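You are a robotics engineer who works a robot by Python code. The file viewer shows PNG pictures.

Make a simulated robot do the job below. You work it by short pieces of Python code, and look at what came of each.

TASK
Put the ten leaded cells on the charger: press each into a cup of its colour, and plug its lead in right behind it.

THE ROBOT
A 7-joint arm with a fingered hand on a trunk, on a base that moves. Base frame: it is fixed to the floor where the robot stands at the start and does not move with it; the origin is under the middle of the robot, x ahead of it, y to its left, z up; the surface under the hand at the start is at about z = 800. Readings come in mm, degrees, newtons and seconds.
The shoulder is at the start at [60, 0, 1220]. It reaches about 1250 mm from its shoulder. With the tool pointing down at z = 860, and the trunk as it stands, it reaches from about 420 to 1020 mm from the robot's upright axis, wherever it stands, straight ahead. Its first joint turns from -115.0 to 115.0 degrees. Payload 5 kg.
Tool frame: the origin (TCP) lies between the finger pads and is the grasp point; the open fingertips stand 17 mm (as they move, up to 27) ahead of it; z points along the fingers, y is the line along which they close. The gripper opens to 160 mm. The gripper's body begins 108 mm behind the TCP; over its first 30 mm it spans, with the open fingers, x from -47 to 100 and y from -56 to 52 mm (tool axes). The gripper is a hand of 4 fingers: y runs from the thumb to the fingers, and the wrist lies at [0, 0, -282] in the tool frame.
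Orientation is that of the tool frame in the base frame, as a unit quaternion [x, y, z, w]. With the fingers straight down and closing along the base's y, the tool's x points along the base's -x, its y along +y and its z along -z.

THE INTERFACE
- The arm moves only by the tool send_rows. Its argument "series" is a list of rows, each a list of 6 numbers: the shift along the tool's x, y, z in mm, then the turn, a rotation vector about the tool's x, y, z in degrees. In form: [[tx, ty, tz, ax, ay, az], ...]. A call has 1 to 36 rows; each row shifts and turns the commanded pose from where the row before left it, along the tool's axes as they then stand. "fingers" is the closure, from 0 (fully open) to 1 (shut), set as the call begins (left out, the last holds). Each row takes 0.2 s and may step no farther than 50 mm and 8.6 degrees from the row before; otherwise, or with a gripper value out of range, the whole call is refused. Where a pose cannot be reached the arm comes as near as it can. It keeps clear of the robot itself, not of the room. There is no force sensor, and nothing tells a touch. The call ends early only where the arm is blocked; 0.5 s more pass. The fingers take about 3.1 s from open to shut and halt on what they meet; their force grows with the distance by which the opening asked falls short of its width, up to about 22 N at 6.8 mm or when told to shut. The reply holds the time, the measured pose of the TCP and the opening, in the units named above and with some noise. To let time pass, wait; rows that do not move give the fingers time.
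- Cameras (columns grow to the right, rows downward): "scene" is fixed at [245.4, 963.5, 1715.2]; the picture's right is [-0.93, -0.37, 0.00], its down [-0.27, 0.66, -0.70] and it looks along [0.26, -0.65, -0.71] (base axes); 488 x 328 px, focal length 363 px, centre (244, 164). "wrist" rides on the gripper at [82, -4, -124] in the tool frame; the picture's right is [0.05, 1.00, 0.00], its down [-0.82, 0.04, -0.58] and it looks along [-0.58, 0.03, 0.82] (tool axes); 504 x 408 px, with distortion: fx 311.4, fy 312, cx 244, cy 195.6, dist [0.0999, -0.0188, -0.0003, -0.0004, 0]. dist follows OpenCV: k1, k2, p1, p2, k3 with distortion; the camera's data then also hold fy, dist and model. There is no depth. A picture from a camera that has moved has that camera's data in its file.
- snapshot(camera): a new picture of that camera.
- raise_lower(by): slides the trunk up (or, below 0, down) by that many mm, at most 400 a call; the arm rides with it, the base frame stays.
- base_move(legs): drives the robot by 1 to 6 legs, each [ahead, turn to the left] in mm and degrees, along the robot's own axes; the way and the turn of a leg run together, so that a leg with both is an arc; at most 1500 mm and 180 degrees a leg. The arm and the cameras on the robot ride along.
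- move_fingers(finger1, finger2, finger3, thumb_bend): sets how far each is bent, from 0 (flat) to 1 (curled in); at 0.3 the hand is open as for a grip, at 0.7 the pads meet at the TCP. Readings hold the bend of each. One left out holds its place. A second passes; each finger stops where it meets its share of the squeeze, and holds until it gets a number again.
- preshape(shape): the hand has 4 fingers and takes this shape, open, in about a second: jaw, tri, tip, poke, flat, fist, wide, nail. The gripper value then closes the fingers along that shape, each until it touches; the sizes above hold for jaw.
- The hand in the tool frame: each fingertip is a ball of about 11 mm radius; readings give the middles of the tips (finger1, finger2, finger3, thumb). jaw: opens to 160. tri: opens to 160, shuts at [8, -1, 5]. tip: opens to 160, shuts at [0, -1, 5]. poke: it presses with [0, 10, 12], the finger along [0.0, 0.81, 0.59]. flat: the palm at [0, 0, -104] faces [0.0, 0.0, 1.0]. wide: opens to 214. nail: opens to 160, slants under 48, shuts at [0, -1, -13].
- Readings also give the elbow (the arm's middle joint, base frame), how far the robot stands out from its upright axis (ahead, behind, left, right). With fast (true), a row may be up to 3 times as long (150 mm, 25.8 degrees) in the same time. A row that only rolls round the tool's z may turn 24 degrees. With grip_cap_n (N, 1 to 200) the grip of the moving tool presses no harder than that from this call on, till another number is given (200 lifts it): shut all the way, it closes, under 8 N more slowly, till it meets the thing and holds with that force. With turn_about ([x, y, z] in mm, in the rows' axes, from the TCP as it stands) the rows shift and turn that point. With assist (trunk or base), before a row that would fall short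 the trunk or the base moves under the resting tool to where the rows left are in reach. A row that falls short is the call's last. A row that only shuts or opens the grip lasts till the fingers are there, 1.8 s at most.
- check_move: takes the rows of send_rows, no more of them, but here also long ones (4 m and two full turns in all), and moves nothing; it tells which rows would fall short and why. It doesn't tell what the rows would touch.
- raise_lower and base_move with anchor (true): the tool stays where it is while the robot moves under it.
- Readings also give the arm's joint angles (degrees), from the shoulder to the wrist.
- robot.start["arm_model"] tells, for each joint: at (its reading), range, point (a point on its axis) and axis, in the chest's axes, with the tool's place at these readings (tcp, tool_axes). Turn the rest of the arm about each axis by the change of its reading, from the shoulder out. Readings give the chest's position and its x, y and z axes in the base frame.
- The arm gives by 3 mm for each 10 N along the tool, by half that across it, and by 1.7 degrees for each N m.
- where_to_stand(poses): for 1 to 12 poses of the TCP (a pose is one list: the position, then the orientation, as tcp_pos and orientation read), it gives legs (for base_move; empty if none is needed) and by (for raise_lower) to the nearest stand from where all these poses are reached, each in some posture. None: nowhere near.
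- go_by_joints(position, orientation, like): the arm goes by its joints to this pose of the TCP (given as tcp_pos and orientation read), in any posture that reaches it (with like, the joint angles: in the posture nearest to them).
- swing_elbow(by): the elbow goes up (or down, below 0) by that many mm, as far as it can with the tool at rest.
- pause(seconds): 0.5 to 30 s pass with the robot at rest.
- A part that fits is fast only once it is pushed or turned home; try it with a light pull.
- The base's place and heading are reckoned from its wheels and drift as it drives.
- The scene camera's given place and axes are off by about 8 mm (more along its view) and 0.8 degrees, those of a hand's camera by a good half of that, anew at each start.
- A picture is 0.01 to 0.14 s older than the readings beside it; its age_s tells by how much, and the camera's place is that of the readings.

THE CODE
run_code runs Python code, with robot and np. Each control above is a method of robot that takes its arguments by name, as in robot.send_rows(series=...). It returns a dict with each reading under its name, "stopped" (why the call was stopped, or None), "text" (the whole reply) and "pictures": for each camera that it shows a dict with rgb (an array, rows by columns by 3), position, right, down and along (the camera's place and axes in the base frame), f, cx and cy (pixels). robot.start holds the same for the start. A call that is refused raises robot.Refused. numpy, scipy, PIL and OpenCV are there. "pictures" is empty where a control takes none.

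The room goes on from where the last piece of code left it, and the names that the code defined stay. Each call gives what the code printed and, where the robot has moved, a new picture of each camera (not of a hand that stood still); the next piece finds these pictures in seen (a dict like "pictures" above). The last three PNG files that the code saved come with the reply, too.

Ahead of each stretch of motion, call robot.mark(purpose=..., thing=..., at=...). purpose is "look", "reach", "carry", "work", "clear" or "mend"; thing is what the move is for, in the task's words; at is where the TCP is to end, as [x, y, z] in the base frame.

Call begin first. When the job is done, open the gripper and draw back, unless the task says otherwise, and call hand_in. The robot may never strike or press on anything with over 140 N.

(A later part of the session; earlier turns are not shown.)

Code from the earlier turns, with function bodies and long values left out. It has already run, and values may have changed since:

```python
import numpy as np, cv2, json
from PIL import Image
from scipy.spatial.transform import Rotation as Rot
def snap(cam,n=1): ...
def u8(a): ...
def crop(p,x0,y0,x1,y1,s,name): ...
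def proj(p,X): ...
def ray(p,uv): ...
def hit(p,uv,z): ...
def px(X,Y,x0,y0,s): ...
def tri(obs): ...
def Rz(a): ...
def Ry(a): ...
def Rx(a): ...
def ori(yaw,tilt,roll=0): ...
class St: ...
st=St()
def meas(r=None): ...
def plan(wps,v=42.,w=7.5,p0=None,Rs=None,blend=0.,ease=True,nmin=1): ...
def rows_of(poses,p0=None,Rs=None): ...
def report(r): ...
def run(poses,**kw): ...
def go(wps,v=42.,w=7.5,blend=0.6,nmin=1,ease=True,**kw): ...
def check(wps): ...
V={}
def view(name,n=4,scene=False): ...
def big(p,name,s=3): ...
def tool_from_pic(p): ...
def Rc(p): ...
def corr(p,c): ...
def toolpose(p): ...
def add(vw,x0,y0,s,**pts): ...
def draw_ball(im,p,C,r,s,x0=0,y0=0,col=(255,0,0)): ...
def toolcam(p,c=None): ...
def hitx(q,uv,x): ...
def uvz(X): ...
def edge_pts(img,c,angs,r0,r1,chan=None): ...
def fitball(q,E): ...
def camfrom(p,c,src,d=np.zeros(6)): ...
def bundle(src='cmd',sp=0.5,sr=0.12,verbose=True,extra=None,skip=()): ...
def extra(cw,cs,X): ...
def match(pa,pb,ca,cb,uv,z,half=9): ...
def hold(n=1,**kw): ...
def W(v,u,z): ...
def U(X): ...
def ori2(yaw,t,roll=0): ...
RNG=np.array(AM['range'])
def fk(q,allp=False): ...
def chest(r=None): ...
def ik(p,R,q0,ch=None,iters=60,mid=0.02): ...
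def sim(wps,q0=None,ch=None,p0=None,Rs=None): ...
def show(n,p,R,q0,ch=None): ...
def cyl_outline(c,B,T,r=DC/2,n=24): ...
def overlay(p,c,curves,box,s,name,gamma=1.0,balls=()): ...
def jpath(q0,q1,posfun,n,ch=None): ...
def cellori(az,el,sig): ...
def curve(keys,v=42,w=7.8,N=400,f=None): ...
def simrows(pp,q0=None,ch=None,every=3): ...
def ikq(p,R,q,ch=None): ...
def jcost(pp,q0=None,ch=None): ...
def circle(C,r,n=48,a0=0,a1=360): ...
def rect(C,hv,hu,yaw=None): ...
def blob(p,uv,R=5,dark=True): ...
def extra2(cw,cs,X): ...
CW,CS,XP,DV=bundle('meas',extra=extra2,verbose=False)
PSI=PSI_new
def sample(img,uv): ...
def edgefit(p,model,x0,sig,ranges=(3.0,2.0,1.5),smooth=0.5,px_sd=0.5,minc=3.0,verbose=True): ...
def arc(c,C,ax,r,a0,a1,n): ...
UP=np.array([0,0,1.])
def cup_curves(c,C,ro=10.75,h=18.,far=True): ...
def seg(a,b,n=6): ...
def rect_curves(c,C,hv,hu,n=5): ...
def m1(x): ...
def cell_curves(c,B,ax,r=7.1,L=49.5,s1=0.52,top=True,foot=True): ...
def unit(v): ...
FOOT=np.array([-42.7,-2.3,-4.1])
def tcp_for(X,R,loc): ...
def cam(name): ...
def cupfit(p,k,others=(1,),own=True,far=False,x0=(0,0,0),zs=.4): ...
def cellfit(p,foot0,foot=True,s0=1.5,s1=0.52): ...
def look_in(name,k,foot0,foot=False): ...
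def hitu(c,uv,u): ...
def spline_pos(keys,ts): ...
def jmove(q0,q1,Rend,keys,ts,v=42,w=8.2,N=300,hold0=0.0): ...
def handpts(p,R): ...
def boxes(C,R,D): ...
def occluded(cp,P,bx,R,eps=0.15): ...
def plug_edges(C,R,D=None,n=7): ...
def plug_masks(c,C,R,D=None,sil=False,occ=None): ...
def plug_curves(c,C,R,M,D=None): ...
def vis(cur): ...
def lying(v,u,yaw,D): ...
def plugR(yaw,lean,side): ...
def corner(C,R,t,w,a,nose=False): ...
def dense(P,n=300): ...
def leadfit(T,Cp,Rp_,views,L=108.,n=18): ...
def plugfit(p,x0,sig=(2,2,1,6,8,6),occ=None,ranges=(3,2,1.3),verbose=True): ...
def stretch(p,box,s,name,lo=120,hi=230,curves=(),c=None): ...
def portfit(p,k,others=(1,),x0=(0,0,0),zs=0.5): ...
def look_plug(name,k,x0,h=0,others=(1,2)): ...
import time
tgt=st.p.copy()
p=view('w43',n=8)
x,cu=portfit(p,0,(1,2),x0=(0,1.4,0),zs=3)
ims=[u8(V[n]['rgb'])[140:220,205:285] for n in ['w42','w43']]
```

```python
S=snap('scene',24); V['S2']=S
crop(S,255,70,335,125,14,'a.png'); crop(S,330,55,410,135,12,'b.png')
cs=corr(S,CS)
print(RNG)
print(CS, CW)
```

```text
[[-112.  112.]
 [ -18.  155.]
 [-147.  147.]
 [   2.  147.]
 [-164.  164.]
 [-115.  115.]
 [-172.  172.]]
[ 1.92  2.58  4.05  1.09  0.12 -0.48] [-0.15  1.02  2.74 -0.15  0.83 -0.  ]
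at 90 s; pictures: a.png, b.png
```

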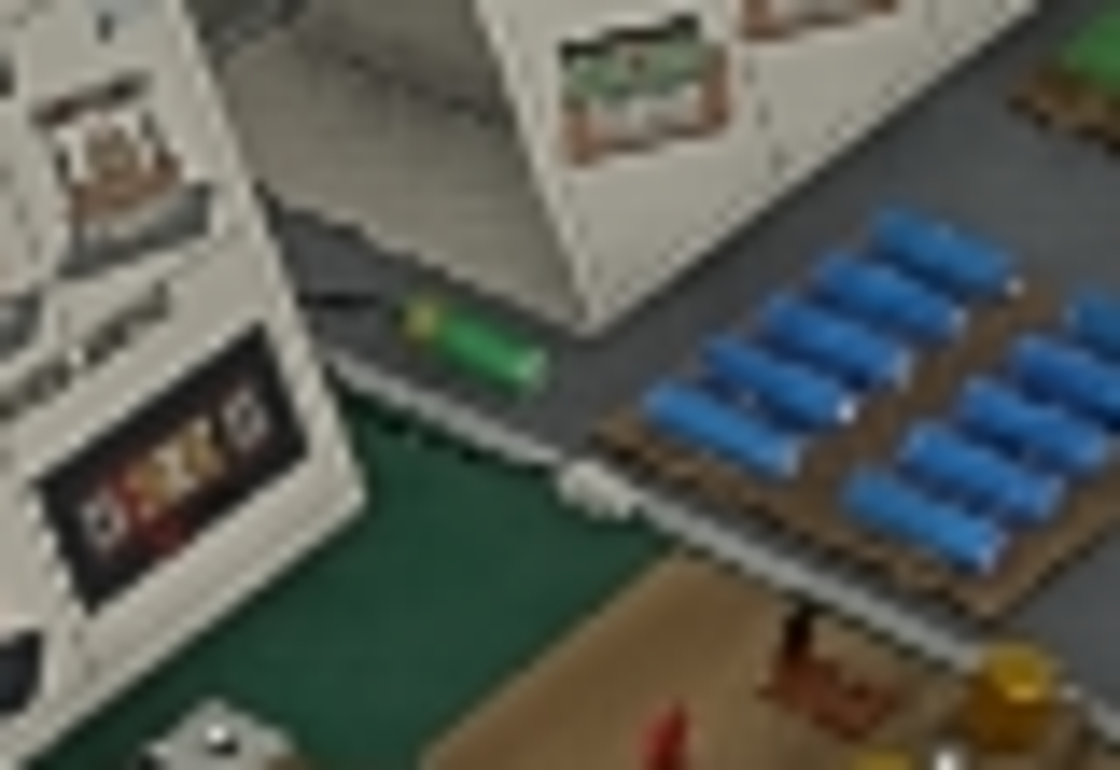

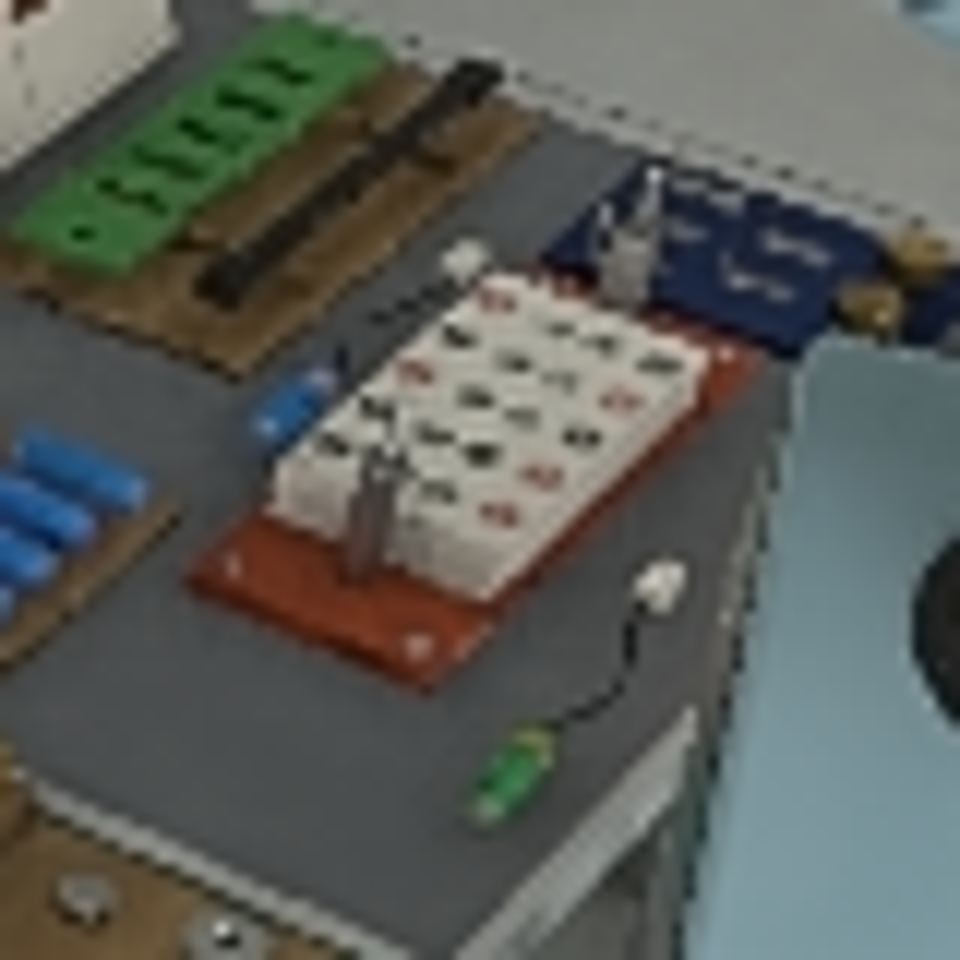

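```python
def sa(X,Y,z,box=(255,70),s=14): return np.round(U(hit(cs,px(X,Y,*box,s),z)),0)
def sb(X,Y,z): return sa(X,Y,z,(330,55),12)
print('G1 top',sa(408,315,807),'foot',sa(540,372,807),'lead',sa(310,298,802))
print('plug4',sa(595,490,804),sa(560,475,804),sa(630,505,804),'lead',sa(480,455,802),sa(400,425,802),sa(340,385,802))
print('board2 corner',sa(365,500,800),'board3 corner',sa(590,335,800),'side',sa(270,195,800))
print('celltray',sa(590,435,803),sa(990,615,803),sb(180,500,803))
print('tray2',sa(680,548,806))
print('fb top',sb(330,375,807),'foot',sb(262,430,807),'plug',sb(465,262,804))
print('G2 top',sb(545,738,807),'foot',sb(483,812,807),'plug',sb(660,585,804))
print('red plate',sb(188,582,803),sb(428,690,803),sb(765,352,803))
print('tray3',sb(238,380,803),sb(545,120,803),sb(0,285,803))
for z in (820,830,840): print('block top',z,sb(275,478,z),sb(478,555,z),sb(705,350,z),sb(495,275,z))
print('block bottom',sb(270,515,808),sb(482,598,808))
```

```text
G1 top [ 172. -635.  807.] foot [ 122. -636.  807.] lead [ 206. -629.  802.]
plug4 [  74. -598.  804.] [  87. -598.  804.] [  62. -599.  804.] lead [ 113. -593.  802.] [ 142. -590.  802.] [ 169. -595.  802.]
board2 corner [ 128. -552.  800.] board3 corner [ 127. -673.  800.] side [ 254. -672.  800.]
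celltray [  93. -623.  803.] [ -50. -623.  803.] [ -48. -790.  803.]
tray2 [  37. -587.  806.]
fb top [ -53. -897.  807.] foot [ -51. -846.  807.] plug [  -52. -1011.   804.]
G2 top [-218. -737.  807.] foot [-221. -685.  807.] plug [-207. -854.  804.]
red plate [ -77. -745.  803.] [-173. -742.  803.] [ -170. -1029.   803.]
tray3 [ -25. -877.  803.] [  -25. -1139.   803.] [  79. -877.  803.]
block top 820 [ -78. -800.  820.] [-156. -804.  820.] [-160. -985.  820.] [ -75. -983.  820.]
block top 830 [ -83. -785.  830.] [-161. -789.  830.] [-165. -968.  830.] [ -81. -966.  830.]
block top 840 [ -89. -770.  840.] [-166. -774.  840.] [-169. -951.  840.] [ -86. -949.  840.]
block bottom [ -81. -795.  808.] [-164. -798.  808.]
at 90 s; pictures: none, as the robot has not moved
```

```python
q0=np.array(st.last['joint angles'])
for a,R,r in st.log:
    if abs(R[2,0]-1)<0.01 and U(a)[2]<880: qi=np.array(r['joint angles'])
print('insertion posture',qi)
rng=np.random.default_rng(0)
def sols(p,R,n=30,ch=None):
    out=[]
    for i in range(n):
        q=np.array([np.degrees(np.arctan2(p[1],p[0])),30,0,100,rng.uniform(-160,160),rng.uniform(-100,100),rng.uniform(-170,170)])
        q,e,er,el=ik(p,R,q,ch,iters=80)
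        if e<0.5 and er<0.3 and not any(np.abs(q[4:]-o[4:]).max()<40 for o in out): out.append(q)
    return out
for nm,p_,R_ in [('G2',W(-218,-729,801),ori2(PSI-90,0)),('over',W(-218,-700,1000),plugR(0,0,0)),('ins9',W(0,46,878),ori2(PSI-20,90))]:
    print(nm); [print(np.round(q)) for q in sols(p_,R_)]
print(robot.where_to_stand(poses=[[*map(float,W(-218,-729,801)),*map(float,Rot.from_matrix(ori2(PSI-90,0)).as_quat())]])['text'])
```

```text
insertion posture [-70.4  79.9 -27.   89.7 129.3 -75.4  65.1]
G2
[ 68.  45.  -2. 141. -15.  -5. 144.]
[  43.   49.  -28.  141.  -73.  -22. -152.]
[  76.   45.    7.  141. -138.    7.  -94.]
[ 22.  63. -49. 141. 103.  44.  39.]
over
[  42.   14.  -26.  146.   17.   22. -155.]
[  1.  40. -78. 146.  63.  45. 159.]
[  13.   23.  -59.  146. -136.  -29.   -2.]
ins9
[-50.  73.   4.  98.  89. -94.  81.]
[-110.  141.  -96.   98.   57.   58.  168.]
[-55.  73.  -2.  98. -87.  89. -99.]
[-102.  105.  -63.   98.  -10.   40. -143.]
[-88.  87. -43.  98. 130. -53.  66.]
legs: []
by: 0.0
at 90 s; pictures: scene, wrist
```

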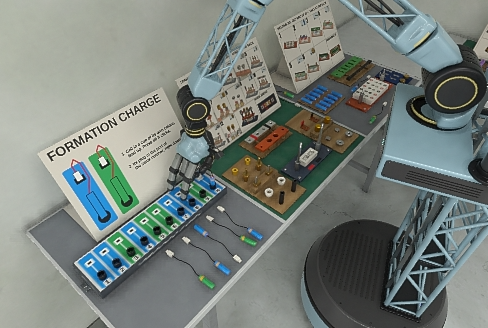

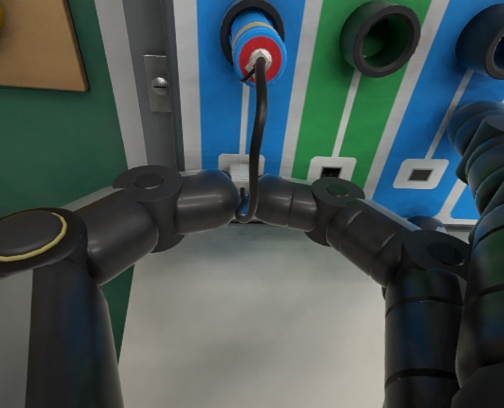

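```python
def vori(az,t=0,roll=0): return ori2(PSI+az,t,roll)
def fakecam(p,R):
    q=dict(V['w43']); q['cmd']=(p,R); return camfrom(q,CW,'cmd')
pts={'G2t':(-218,-737,807),'G2f':(-221,-685,807),'G2p':(-207,-854,804),'FBt':(-53,-897,807),'FBf':(-51,-846,807),'FBp':(-52,-1011,804),'G1':(172,-635,807),'P4':(74,-598,804),'H':(240,-598,807)}
for pos,az in [((-170,-700,1000),180),((-170,-700,1000),200),((-170,-700,1000),220),((-190,-730,980),200),((-190,-730,980),240)]:
    c=fakecam(W(*pos),vori(az)); print(pos,az,{k:tuple(np.round(proj(c,W(*x))).astype(int).tolist()) for k,x in pts.items()})
print(np.abs(vori(180)-plugR(0,0,0)).max())
```

```text
(-170, -700, 1000) 180 {'G2t': (204, 11), 'G2f': (264, 11), 'G2p': (65, 12), 'FBt': (64, 169), 'FBf': (111, 173), 'FBp': (-49, 162), 'G1': (271, 298), 'P4': (304, 254), 'H': (289, 325)}
(-170, -700, 1000) 200 {'G2t': (226, -2), 'G2f': (282, 23), 'G2p': (74, -66), 'FBt': (10, 101), 'FBf': (68, 123), 'FBp': (-145, 44), 'G1': (196, 297), 'P4': (241, 262), 'H': (203, 326)}
(-170, -700, 1000) 220 {'G2t': (251, -4), 'G2f': (294, 42), 'G2p': (115, -141), 'FBt': (-33, 1), 'FBf': (34, 53), 'FBp': (-229, -146), 'G1': (117, 279), 'P4': (178, 254), 'H': (115, 310)}
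(-190, -730, 980) 200 {'G2t': (249, 44), 'G2f': (304, 67), 'G2p': (104, -13), 'FBt': (33, 139), 'FBf': (89, 159), 'FBp': (-116, 88), 'G1': (208, 320), 'P4': (255, 286), 'H': (215, 347)}
(-190, -730, 980) 240 {'G2t': (269, 57), 'G2f': (293, 108), 'G2p': (183, -113), 'FBt': (-43, -61), 'FBf': (21, 20), 'FBp': (-234, -304), 'G1': (30, 270), 'P4': (111, 260), 'H': (14, 301)}
3.3306690738754696e-16
at 90 s; pictures: none, as the robot has not moved
```

```python
p_=U(st.p)
wps=[(W(p_[0]-2,p_[1],915),plugR(0,0,-2),30),(W(30,-50,985),vori(180)),(W(-185,-765,1010),vori(188))]
pp=plan(wps,v=46,blend=1.0)
c,E,Q=jcost(pp); print(len(pp),c,E); print(np.round(Q[::3])); print(np.round(Q[-1]))
print(robot.check_move(series=rows_of(pp))['text'])
pp2=plan([(W(-218,-729,880),vori(270))],p0=pp[-1][0],Rs=pp[-1][1])
c,E,Q2=jcost(pp2,Q[-1]); print(np.round(Q2[::2]),E)
```

```text
22 1561.1163641397513 0.0009494477958704814
[[  -7.   51.   18.  101.  -26.   30.  -30.]
 [  -5.   44.   21.  104.  -24.   35.  -32.]
 [   2.   32.   24.  116.  -22.   35.  -36.]
 [  15.   25.   25.  131.  -22.   29.  -47.]
 [  32.   18.   27.  141.  -20.   24.  -63.]
 [  53.   14.   28.  146.  -18.   22.  -86.]
 [  73.   14.   26.  145.  -16.   23. -111.]
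 [  89.   18.   24.  138.  -16.   27. -131.]]
[  90.   18.   24.  137.  -16.   27. -134.]
every row is in reach
fingertips at the last pose, as now bent (base frame): [[202.0, -304.0, 1006.0], [217.0, -392.0, 1022.0], [262.0, -314.0, 1006.0], [212.0, -418.0, 1025.0]]
[[  90.   18.   24.  137.  -16.   27. -134.]
 [  91.   20.   24.  138.  -19.   25. -140.]
 [  92.   23.   25.  139.  -26.   22. -148.]
 [  92.   25.   26.  140.  -33.   20. -154.]
 [  92.   28.   25.  141.  -43.   17. -159.]
 [  91.   31.   24.  142.  -54.   15. -163.]
 [  88.   34.   20.  143.  -66.   12. -164.]] 0.006178971395008486
at 90 s; pictures: scene, wrist
```

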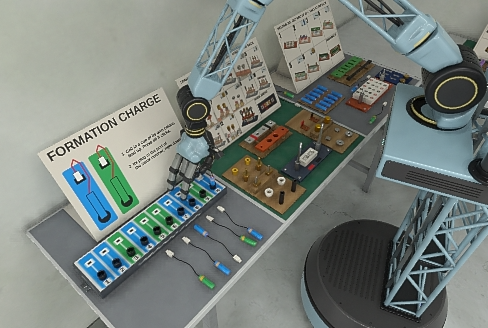

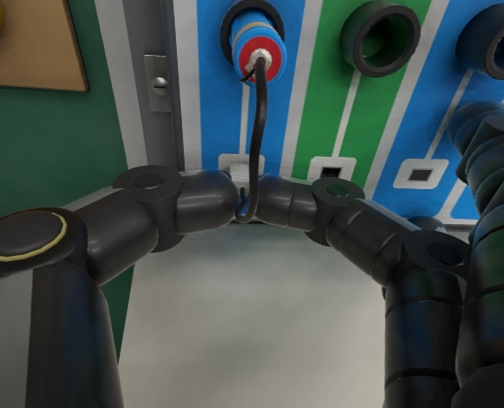

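```python
robot.mark(purpose='clear',thing='plug in port 10',at=[float(x) for x in W(p_[0]-2,p_[1],915)])
hold(1,fingers=0.86,grip_cap_n=5)
print(st.last['width'],st.last['fingertips'])
```

```text
t 91.8 stop None tcp [689.8 251.1 847.9] err [ 1.5  -0.88 -0.7 ] rot err [-0.09 -0.02 -0.01] w 22.2 J [-7.4, 51.2, 18.5, 101.3, -26.0, 30.3, -30.1]
22.2 [[30.0, 125.3, -16.0], [-0.6, 22.8, -12.5], [-29.3, 124.9, -14.6], [0.1, -24.3, -14.3]]
at 92 s; pictures: scene, wrist
```

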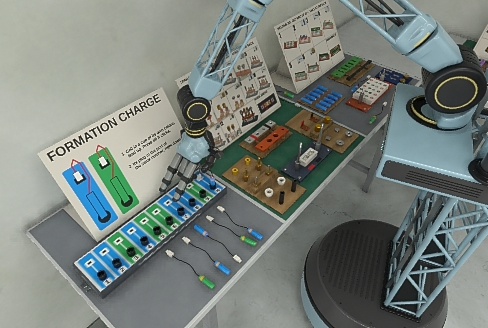

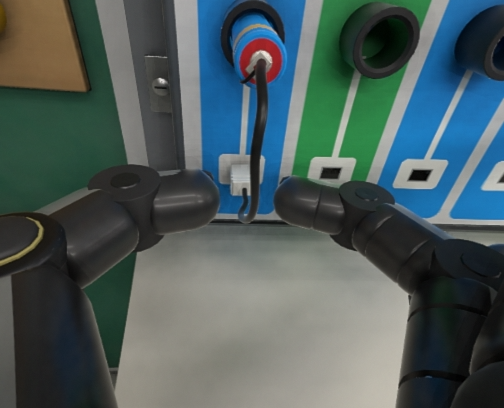

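```python
view('w44',n=8)
wps=[(W(p_[0]-2,p_[1]+1,915),plugR(0,0,-2),30),(W(35,-50,985),vori(180)),(W(-40,-450,1010),vori(182)),(W(-185,-765,1005),vori(188))]
pp=plan(wps,v=46,blend=1.2)
c,E,Q=jcost(pp); print(len(pp),E,Q[:,3].max())
robot.mark(purpose='reach',thing='green cell near the front edge',at=[float(x) for x in W(-218,-729,802)])
run(pp); time.sleep(0.5)
p=view('w45',n=12,scene=True); big(p,'a.png',3)
```

```text
22 0.0009202713721127043 142.3672286315263
t 96.7 stop None tcp [ 213.9 -401.7 1006. ] err [-1.37  0.07  1.  ] rot err [-0.09  0.24  0.35] w 22.2 J [89.4, 18.8, 22.6, 136.7, -15.9, 27.0, -133.3]
at 97 s; pictures: scene, wrist, a.png
```

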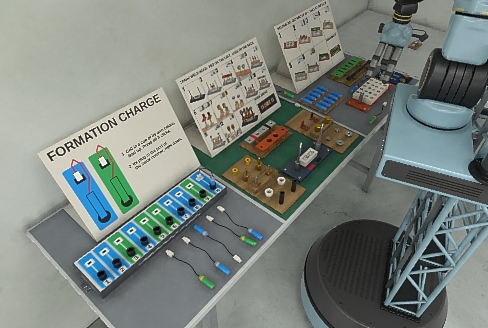

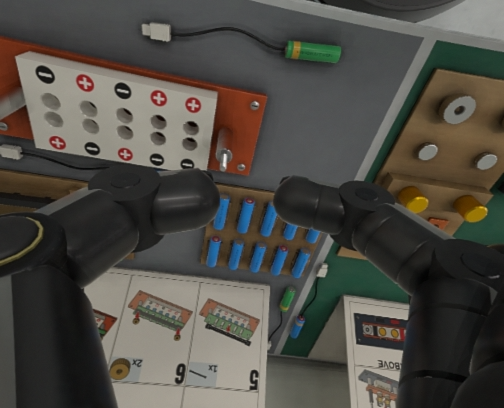

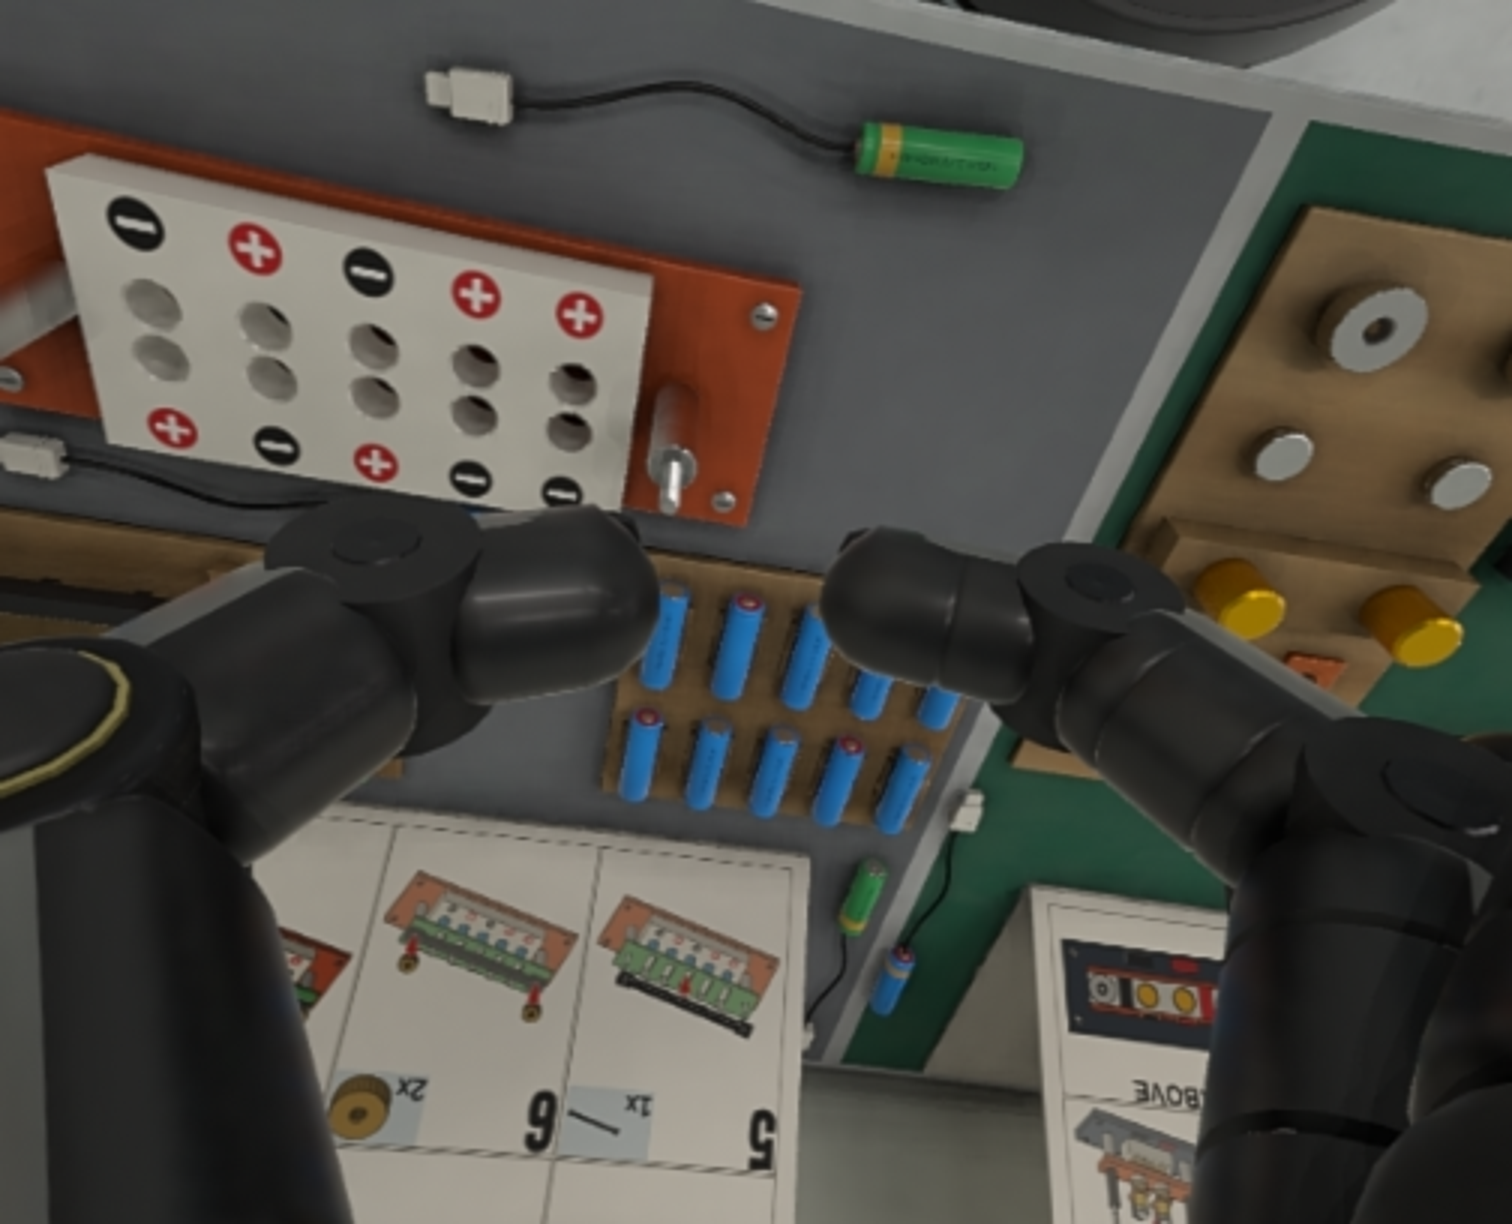

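```python
c=cam('w45'); cs=corr(V['w45']['scene'],CS)
def wa(X,Y,z,c=c,box=(0,0),s=3): return np.round(U(hit(c,px(X,Y,*box,s),z)),1)
print('G2 top',wa(862,149,807.1),'foot',wa(1020,163,807.1),'plug',wa(512,97,804),wa(428,88,804))
print('red plate',wa(800,288,808),wa(746,526,808))
for z in (824,828,832): print('block',z,wa(651,292,z),wa(620,512,z),wa(108,443,z),wa(47,173,z))
print('block bottom front',wa(653,272,808),wa(88,153,808))
print('FB plug',wa(65,458,804),wa(0,450,804),'lead',wa(150,473,801),wa(250,502,801),wa(330,501,801))
print('G1',wa(876,866,807),wa(852,932,807),'plug',wa(808,1035,804))
print('H',wa(903,955,807),wa(882,1008,807),'plug',wa(971,792,804),wa(961,829,804),'lead',wa(948,880,801),wa(925,920,801))
print('boards',wa(808,857,800),wa(1030,886,800),wa(922,1071,800),'table back',wa(840,1062,800))
print('celltray',wa(602,788,806),wa(918,828,806))
print('tray3',wa(0,510,806),wa(260,548,806),wa(400,775,806))
print('tray2',wa(1010,765,806),wa(1310,208,806))
crop(p,250,250,360,370,9,'a.png'); crop(p,130,0,360,90,6,'b.png'); crop(V['w45']['scene'],170,150,240,220,14,'c.png')
```

```text
G2 top [-212.4 -729.1  807.1] foot [-217.6 -679.5  807.1] plug [-204.1 -836.5  804. ] [-201.1 -860.9  804. ]
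red plate [-168.  -737.9  808. ] [ -72.4 -736.4  808. ]
block 824 [-162.1 -787.   824. ] [ -78.8 -786.5  824. ] [ -71.3 -961.1  824. ] [-158.4 -961.2  824. ]
block 828 [-163.5 -786.9  828. ] [ -81.2 -786.4  828. ] [ -73.8 -958.7  828. ] [-159.8 -958.8  828. ]
block 832 [-164.8 -786.9  832. ] [ -83.7 -786.4  832. ] [ -76.4 -956.4  832. ] [-161.2 -956.5  832. ]
block bottom front [-163.5 -787.5  808. ] [-161.5 -957.9  808. ]
FB plug [ -49.1 -988.4  804. ] [  -47.9 -1009.3   804. ] lead [ -46.7 -962.2  801. ] [ -40.9 -928.   801. ] [ -47.4 -898.4  801. ]
G1 [ 120.6 -625.8  807. ] [ 177.4 -623.3  807. ] plug [ 286.6 -621.4  804. ]
H [ 192.  -589.2  807. ] [ 244.8 -586.3  807. ] plug [  60.4 -593.9  804. ] [  87.4 -589.8  804. ] lead [ 131.  -581.5  801. ] [ 166.8 -583.   801. ]
boards [ 129. -660.  800.] [ 127.8 -536.   800. ] [ 318.7 -536.7  800. ] table back [ 319.3 -591.7  800. ]
celltray [  90.5 -774.7  806. ] [  88.9 -612.6  806. ]
tray3 [  -22.5 -1013.7   806. ] [ -23.2 -924.   806. ] [  98.4 -870.5  806. ]
tray2 [  36.7 -583.2  806. ] [-220.5 -584.2  806. ]
at 97 s; pictures: a.png, b.png, c.png
```

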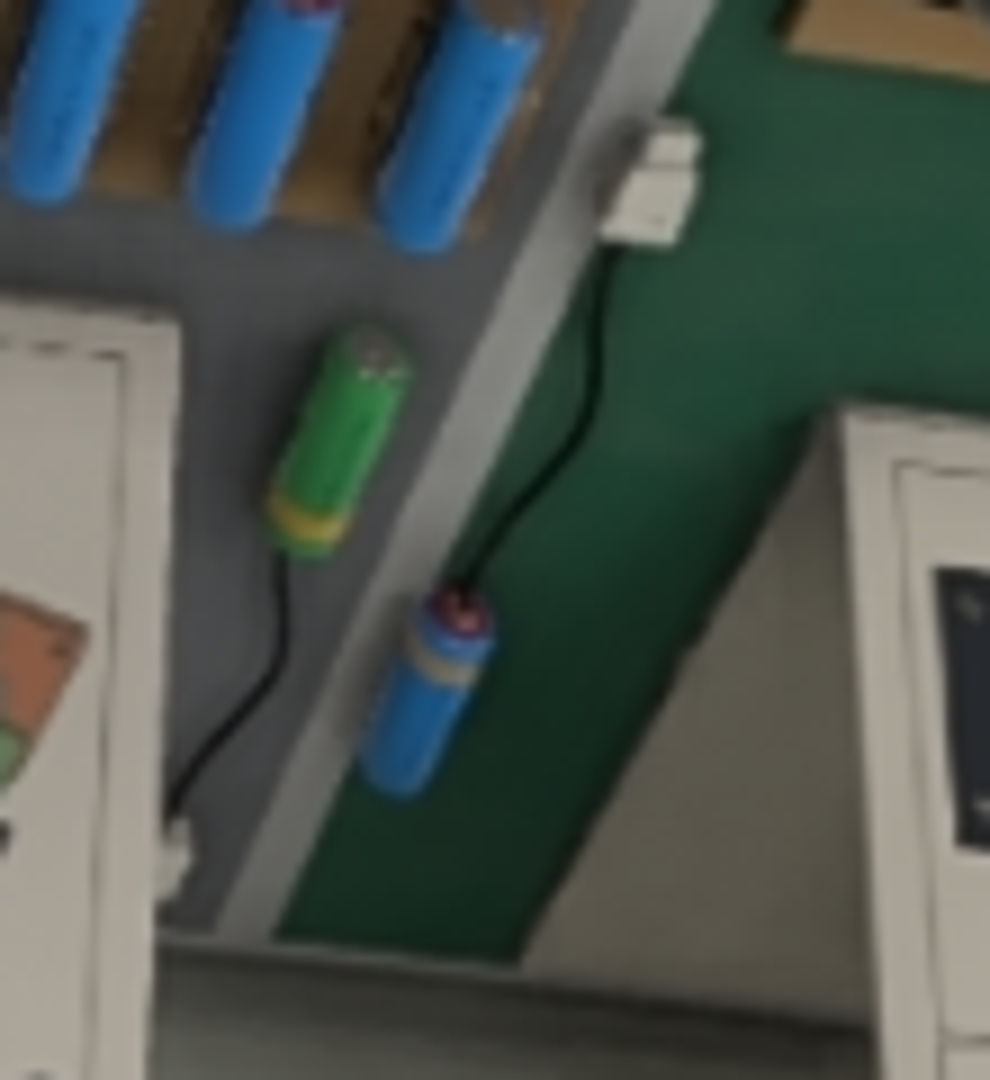

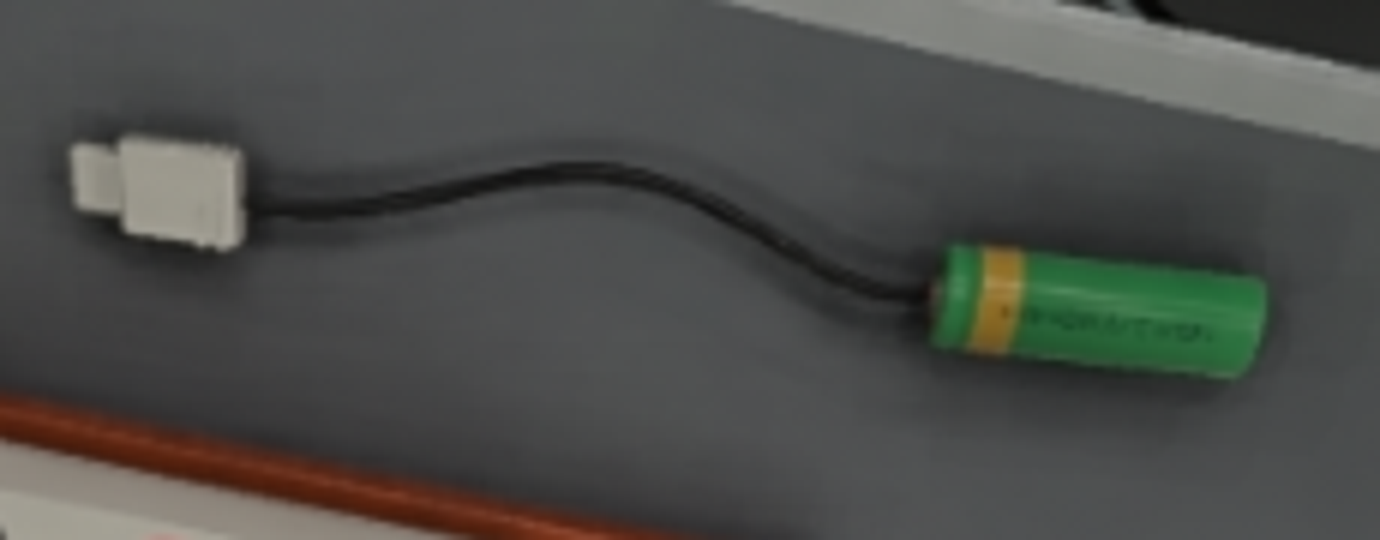

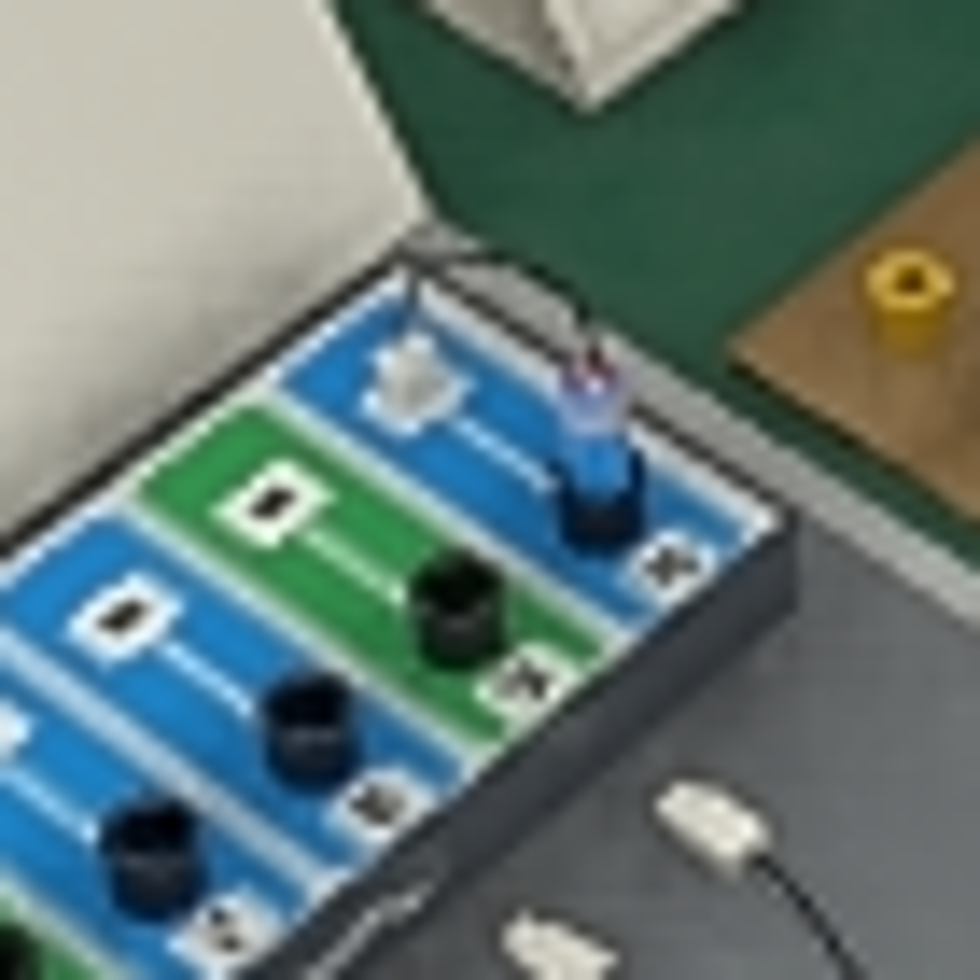

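```python
def lyingfit(p,top,foot,wt=None,z=807.1,occ=None):
    c=cam(p); az0=np.degrees(np.arctan2(top[1]-foot[1],top[0]-foot[0]))
    def m(x):
        ax=Rz(PSI+x[2])[:,0]; T=W(x[0],x[1],z); B=T-ax*49.5
        Ls=cyl_outline(c,B+ax*2,T-ax*12,7.1,16); out=[(c,Ls[0],None,wt),(c,Ls[1],None,wt)]
        for E,sg in ((B,-1),(T,1)):
            vis_=(c['position']-E)@(ax*sg)>0
            out.append((c,arc(c,E,ax,6.9,120,240,10) if vis_ else arc(c,E,ax,6.9,-60,60,10),None,wt))
        return out
    x=edgefit(p,m,[top[0],top[1],az0],[3,3,5],ranges=(3,2,1.5)); return x,[X for _,X,_,_ in m(x)]
GW=[-.5,.8,-.3]; BW=[-.6,0,.6]
x,cu=lyingfit(V['w45'],(-212.4,-729.1),(-217.6,-679.5),GW)
overlay(V['w45'],c,cu,(270,25,355,80),12,'a.png')
def pickpose(x,back=8.0,z=801.2,roll=0):
    R=vori(x[2],0,roll); X=W(x[0],x[1],0)-Rz(PSI+x[2])[:,0]*back+2.3*R[:,1]; X[2]=z; return X,R
Pg,Rg=pickpose(x); print(U(Pg))
wps=[(Pg+UP*55,Rg),(Pg+UP*12,Rg,28),(Pg,Rg,10)]
pp=plan(wps,blend=0.8); cst,E,Q=jcost(pp); print(len(pp),E); print(np.round(Q[::2])); print(np.round(Q[-1]))
print(robot.check_move(series=rows_of(pp))['text'])
for a,R in pp: print(np.round(U(handpts(a,R)[[0,3,4,5]])).tolist())
```

```text
fit [-212.55 -730.34  -84.81] sd [0.35 0.18 0.65] rms 0.66 n 47 / 52
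[-215.56 -722.58  801.2 ]
16 0.7109297352884344
[[  89.   19.   23.  137.  -16.   27. -133.]
 [  90.   21.   23.  138.  -20.   24. -140.]
 [  90.   24.   24.  139.  -27.   21. -147.]
 [  90.   27.   24.  140.  -36.   18. -153.]
 [  89.   30.   22.  142.  -47.   15. -157.]
 [  86.   33.   19.  142.  -59.   12. -159.]
 [  79.   36.   11.  143.  -74.    7. -158.]
 [  52.   43.  -17.  142.  -72.  -12. -161.]
 [  47.   48.  -22.  141.  -69.  -17. -162.]]
[  47.   48.  -22.  141.  -69.  -17. -162.]
every row is in reach
fingertips at the last pose, as now bent (base frame): [[71.0, -355.0, 817.0], [178.0, -348.0, 814.0], [84.0, -296.0, 817.0], [223.0, -359.0, 816.0]]
[[-239.0, -648.0, 1014.0], [-181.0, -787.0, 1014.0], [-172.0, -834.0, 1057.0], [-279.0, -782.0, 1120.0]]
[[-256.0, -652.0, 1002.0], [-181.0, -783.0, 1002.0], [-166.0, -828.0, 1045.0], [-279.0, -790.0, 1108.0]]
[[-272.0, -657.0, 989.0], [-181.0, -778.0, 989.0], [-160.0, -822.0, 1032.0], [-277.0, -797.0, 1095.0]]
[[-286.0, -665.0, 977.0], [-181.0, -773.0, 977.0], [-155.0, -814.0, 1020.0], [-274.0, -804.0, 1083.0]]
[[-299.0, -674.0, 964.0], [-181.0, -768.0, 964.0], [-150.0, -805.0, 1007.0], [-269.0, -811.0, 1070.0]]
[[-310.0, -684.0, 952.0], [-181.0, -762.0, 952.0], [-146.0, -795.0, 995.0], [-263.0, -816.0, 1058.0]]
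[[-320.0, -695.0, 940.0], [-182.0, -756.0, 940.0], [-143.0, -784.0, 983.0], [-256.0, -820.0, 1046.0]]
[[-327.0, -707.0, 927.0], [-183.0, -750.0, 927.0], [-140.0, -773.0, 970.0], [-249.0, -823.0, 1033.0]]
[[-333.0, -719.0, 915.0], [-184.0, -744.0, 915.0], [-139.0, -761.0, 958.0], [-240.0, -824.0, 1021.0]]
[[-337.0, -732.0, 902.0], [-186.0, -737.0, 902.0], [-139.0, -749.0, 945.0], [-231.0, -824.0, 1008.0]]
[[-338.0, -744.0, 890.0], [-188.0, -731.0, 890.0], [-140.0, -736.0, 933.0], [-222.0, -823.0, 996.0]]
[[-338.0, -756.0, 877.0], [-190.0, -725.0, 877.0], [-142.0, -724.0, 920.0], [-213.0, -820.0, 983.0]]
[[-337.0, -763.0, 858.0], [-191.0, -721.0, 858.0], [-144.0, -717.0, 901.0], [-208.0, -818.0, 964.0]]
[[-336.0, -764.0, 835.0], [-192.0, -720.0, 835.0], [-144.0, -716.0, 878.0], [-207.0, -817.0, 941.0]]
[[-336.0, -764.0, 819.0], [-192.0, -720.0, 819.0], [-144.0, -716.0, 862.0], [-207.0, -817.0, 925.0]]
[[-336.0, -764.0, 815.0], [-192.0, -720.0, 815.0], [-144.0, -716.0, 858.0], [-207.0, -817.0, 921.0]]
at 97 s; pictures: scene, wrist, a.png
```

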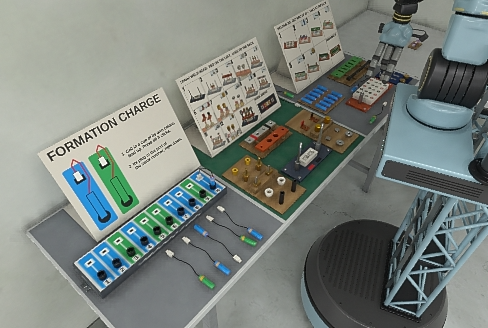

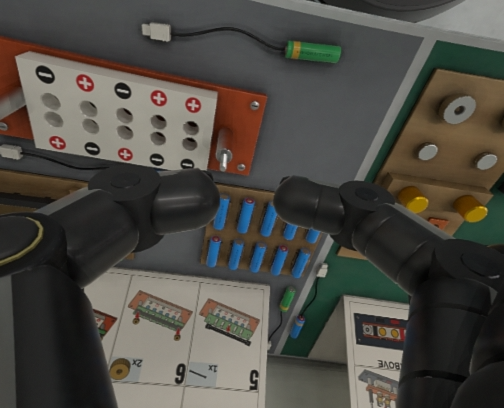

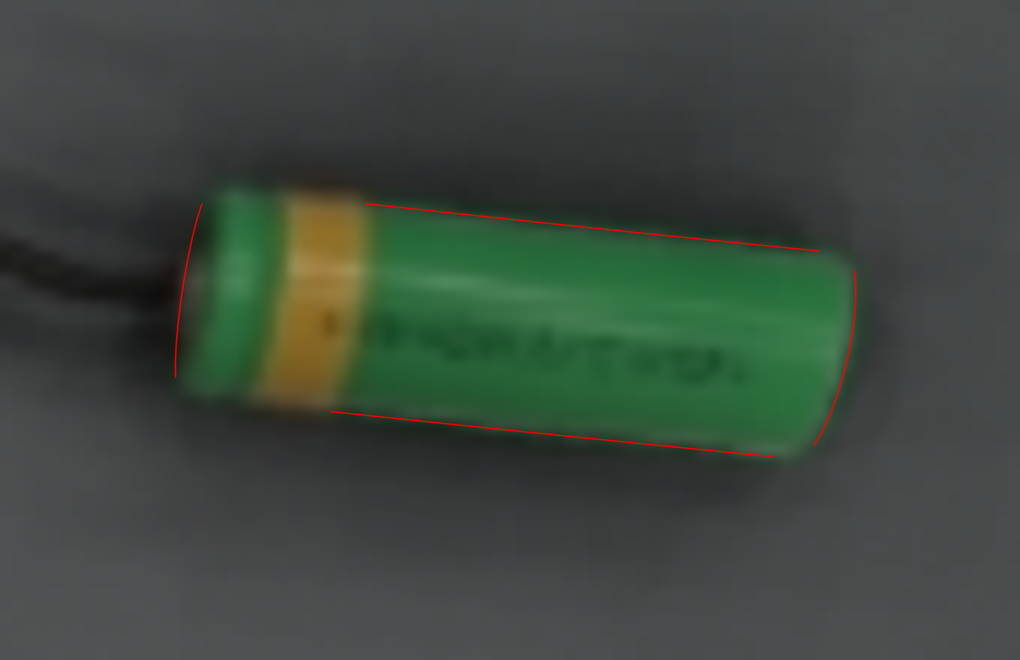

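```python
b=hit(c,px(676,398,0,0,3),808); print('post base',U(b))
d=ray(c,px(672,505,0,0,3)); t=(U(b)[0]-U(c['position'])[0])/(d@Rz(PSI)[:,0]); top=U(c['position']+d*t); print('post top',top)
assert top[2]<920
wps=[(Pg+UP*60,Rg),(Pg+UP*22,Rg,20)]
run(plan(wps,blend=0.8)); time.sleep(0.5)
p=view('w46',n=6); big(p,'a.png',2)
```

```text
post base [-120.82 -772.76  808.  ]
post top [-120.82 -770.92  884.13]
t 100.2 stop None tcp [ 197.9 -352.3  823.4] err [-1.49 -0.34  0.2 ] rot err [-0.02 -0.16  0.02] w 22.2 J [85.6, 42.9, 17.7, 142.0, -105.4, 12.3, -133.8]
at 100 s; pictures: scene, wrist, a.png
```

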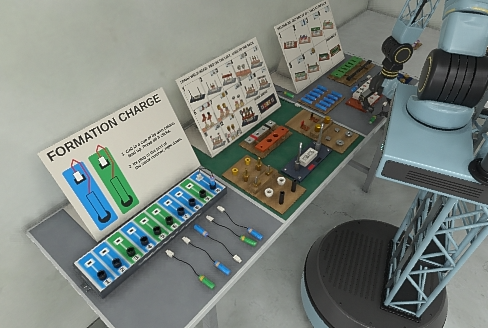

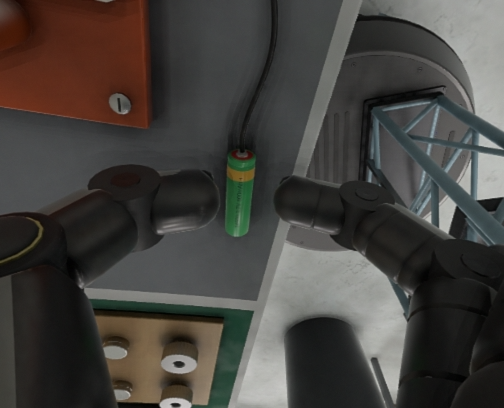

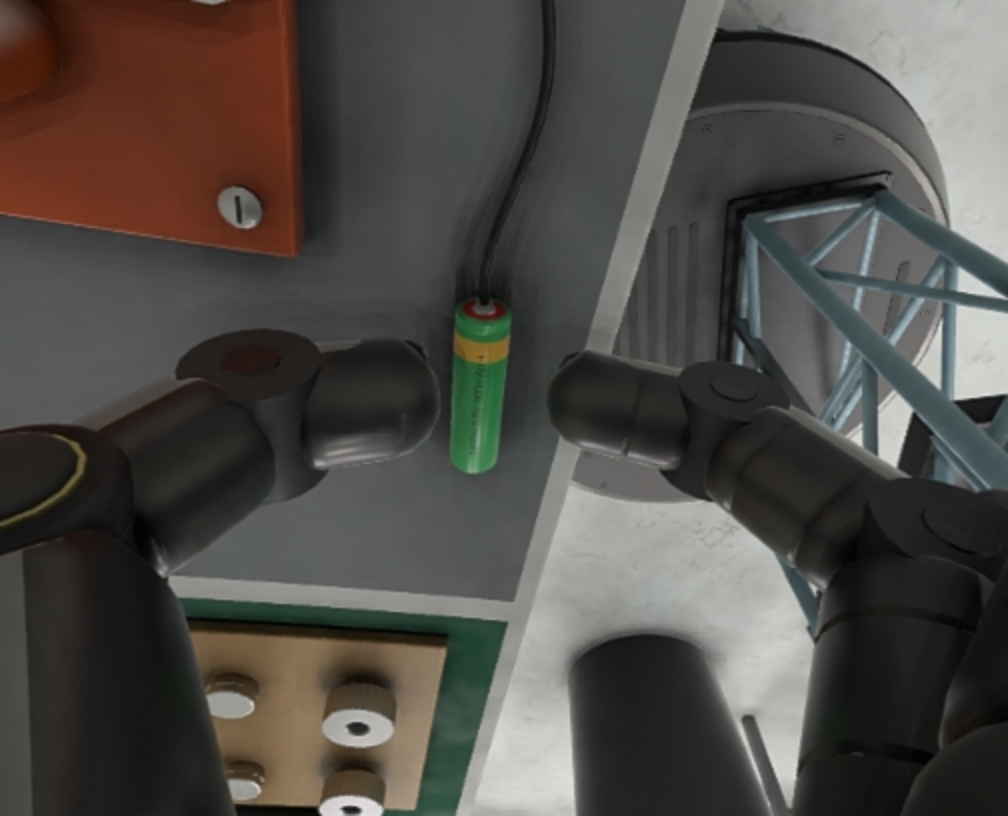

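```python
c6=cam('w46')
x2,cu=lyingfit(V['w46'],x[:2],x[:2]-49.5*Rz(x[2])[:2,0],GW)
overlay(V['w46'],c6,cu,(200,135,290,245),8,'a.png')
for q in [(572,668),(640,635),(712,660),(748,716)]: print(wa(*q,0,c6,(0,0),2),np.round(hit(c6,px(*q,0,0,2),0)))
print('red corner',wa(293,255,808,c6,(0,0),2),'screw',wa(239,207,810,c6,(0,0),2),wa(763,316,810))
print(U(tri([(c6,px(239,207,0,0,2)),(c,px(763,316,0,0,3))])[0]))
Pg2,Rg2=pickpose(x2); print(U(Pg2),U(Pg))
```

```text
fit [-211.92 -730.45  -85.28] sd [0.25 0.16 0.43] rms 0.44 n 40 / 52
[-663.   713.6    0. ] [ 220. 1152.    0.]
[-800.  547.    0.] [  38. 1036.    0.]
[-1011.3   619.1     0. ] [-140. 1170.    0.]
[-1197.6   857.      0. ] [-244. 1454.    0.]
red corner [-166.5 -737.1  808. ] screw [-156.1 -747.3  810. ] [-157.  -748.3  810. ]
[-157.72 -748.71  813.48]
[-214.87 -722.67  801.2 ] [-215.56 -722.58  801.2 ]
at 100 s; pictures: a.png
```

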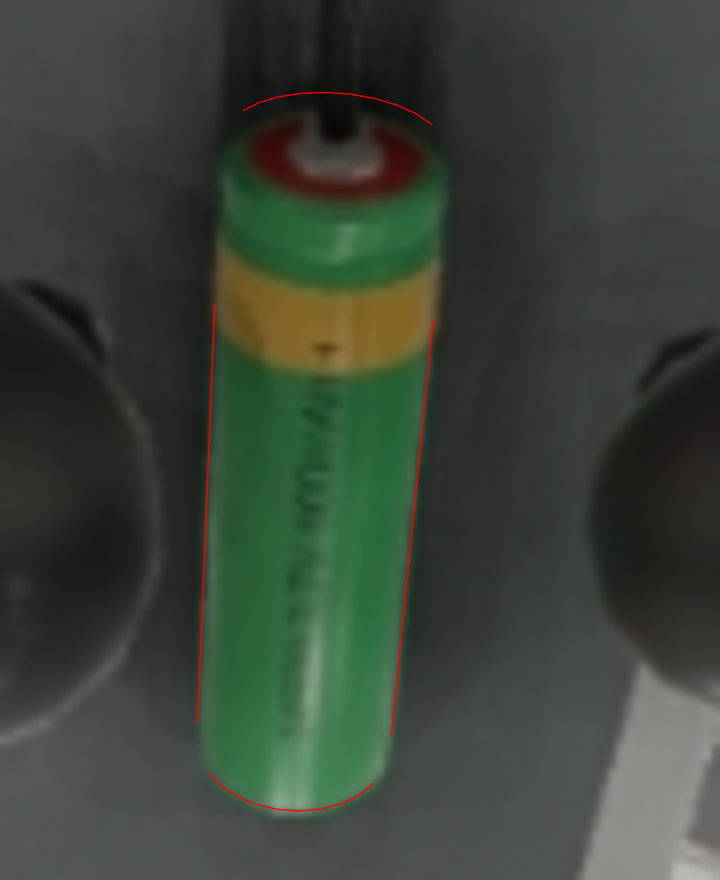

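```python
Pg,Rg=pickpose(x2,back=7.5)
go([(Pg+UP*6,Rg,12),(Pg,Rg,6)],ease=False)
r=hold(1,fingers=1.0,grip_cap_n=5)
robot.mark(purpose='carry',thing='green cell to cup 9',at=[float(v) for v in W(0,46,878)])
go([(Pg+UP*24,Rg)],v=8,ease=False); time.sleep(0.4)
p=view('w47',n=6); big(p,'a.png',2); print(st.last['fingertips'])
```

```text
t 101.2 stop None tcp [ 200.  -353.4  803.6] err [ 0.1  -0.66  2.4 ] rot err [-0.02 -0.16  0.03] w 22.2 J [88.0, 46.8, 20.2, 140.9, -110.9, 15.6, -128.8]
t 102.7 stop None tcp [ 199.2 -353.6  803.1] err [-0.7  -0.86  1.9 ] rot err [ 0.07 -0.09  0.03] w 6.2 J [88.1, 46.7, 20.3, 140.9, -111.0, 15.6, -128.7]
t 103.8 stop None tcp [ 198.4 -355.3  826.9] err [-1.5  -2.56  1.7 ] rot err [ 0.07 -0.09  0.03] w 5.7 J [84.4, 42.1, 16.5, 141.9, -104.3, 11.3, -134.0]
[[30.3, 101.1, 2.5], [0.1, 13.2, -11.0], [-30.2, 110.0, -3.6], [-0.2, -17.5, -14.0]]
at 104 s; pictures: scene, wrist, a.png
```

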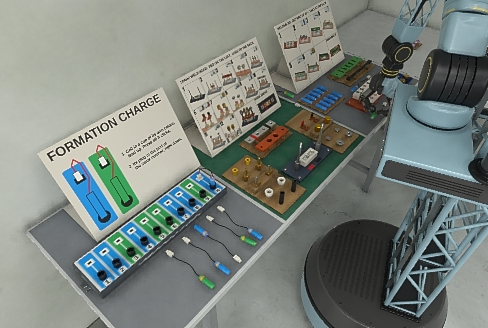

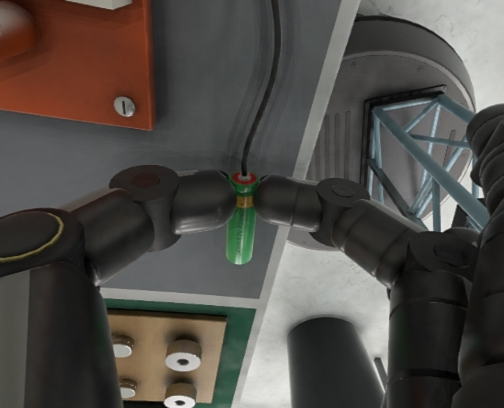

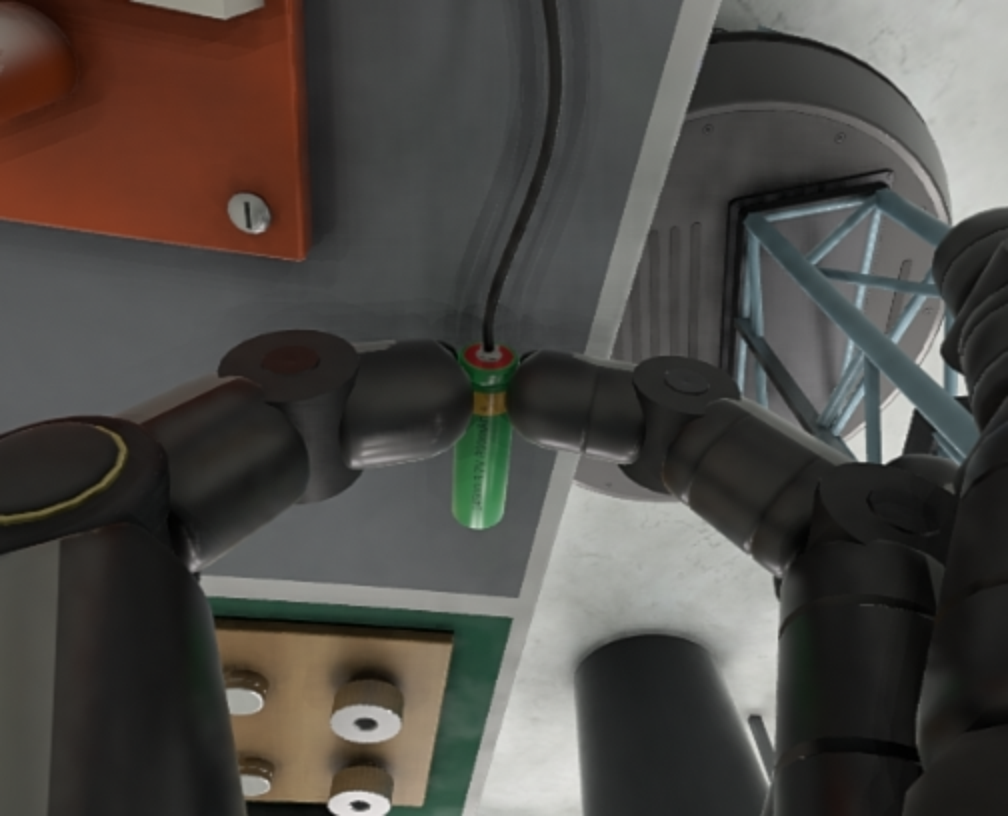

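```python
y,ce=cellfit(V['w47'],FOOT,foot=True)
overlay(V['w47'],cam('w47'),ce,(200,155,290,275),7,'a.png')
S=V['w45']['scene']
crop(S,270,110,350,185,12,'b.png')
```

```text
fit [-43.58  -1.78  -3.92   0.     0.01] sd [0.43 0.87 0.61 0.02 0.01] rms 0.18 n 26 / 68
at 104 s; pictures: a.png, b.png
```

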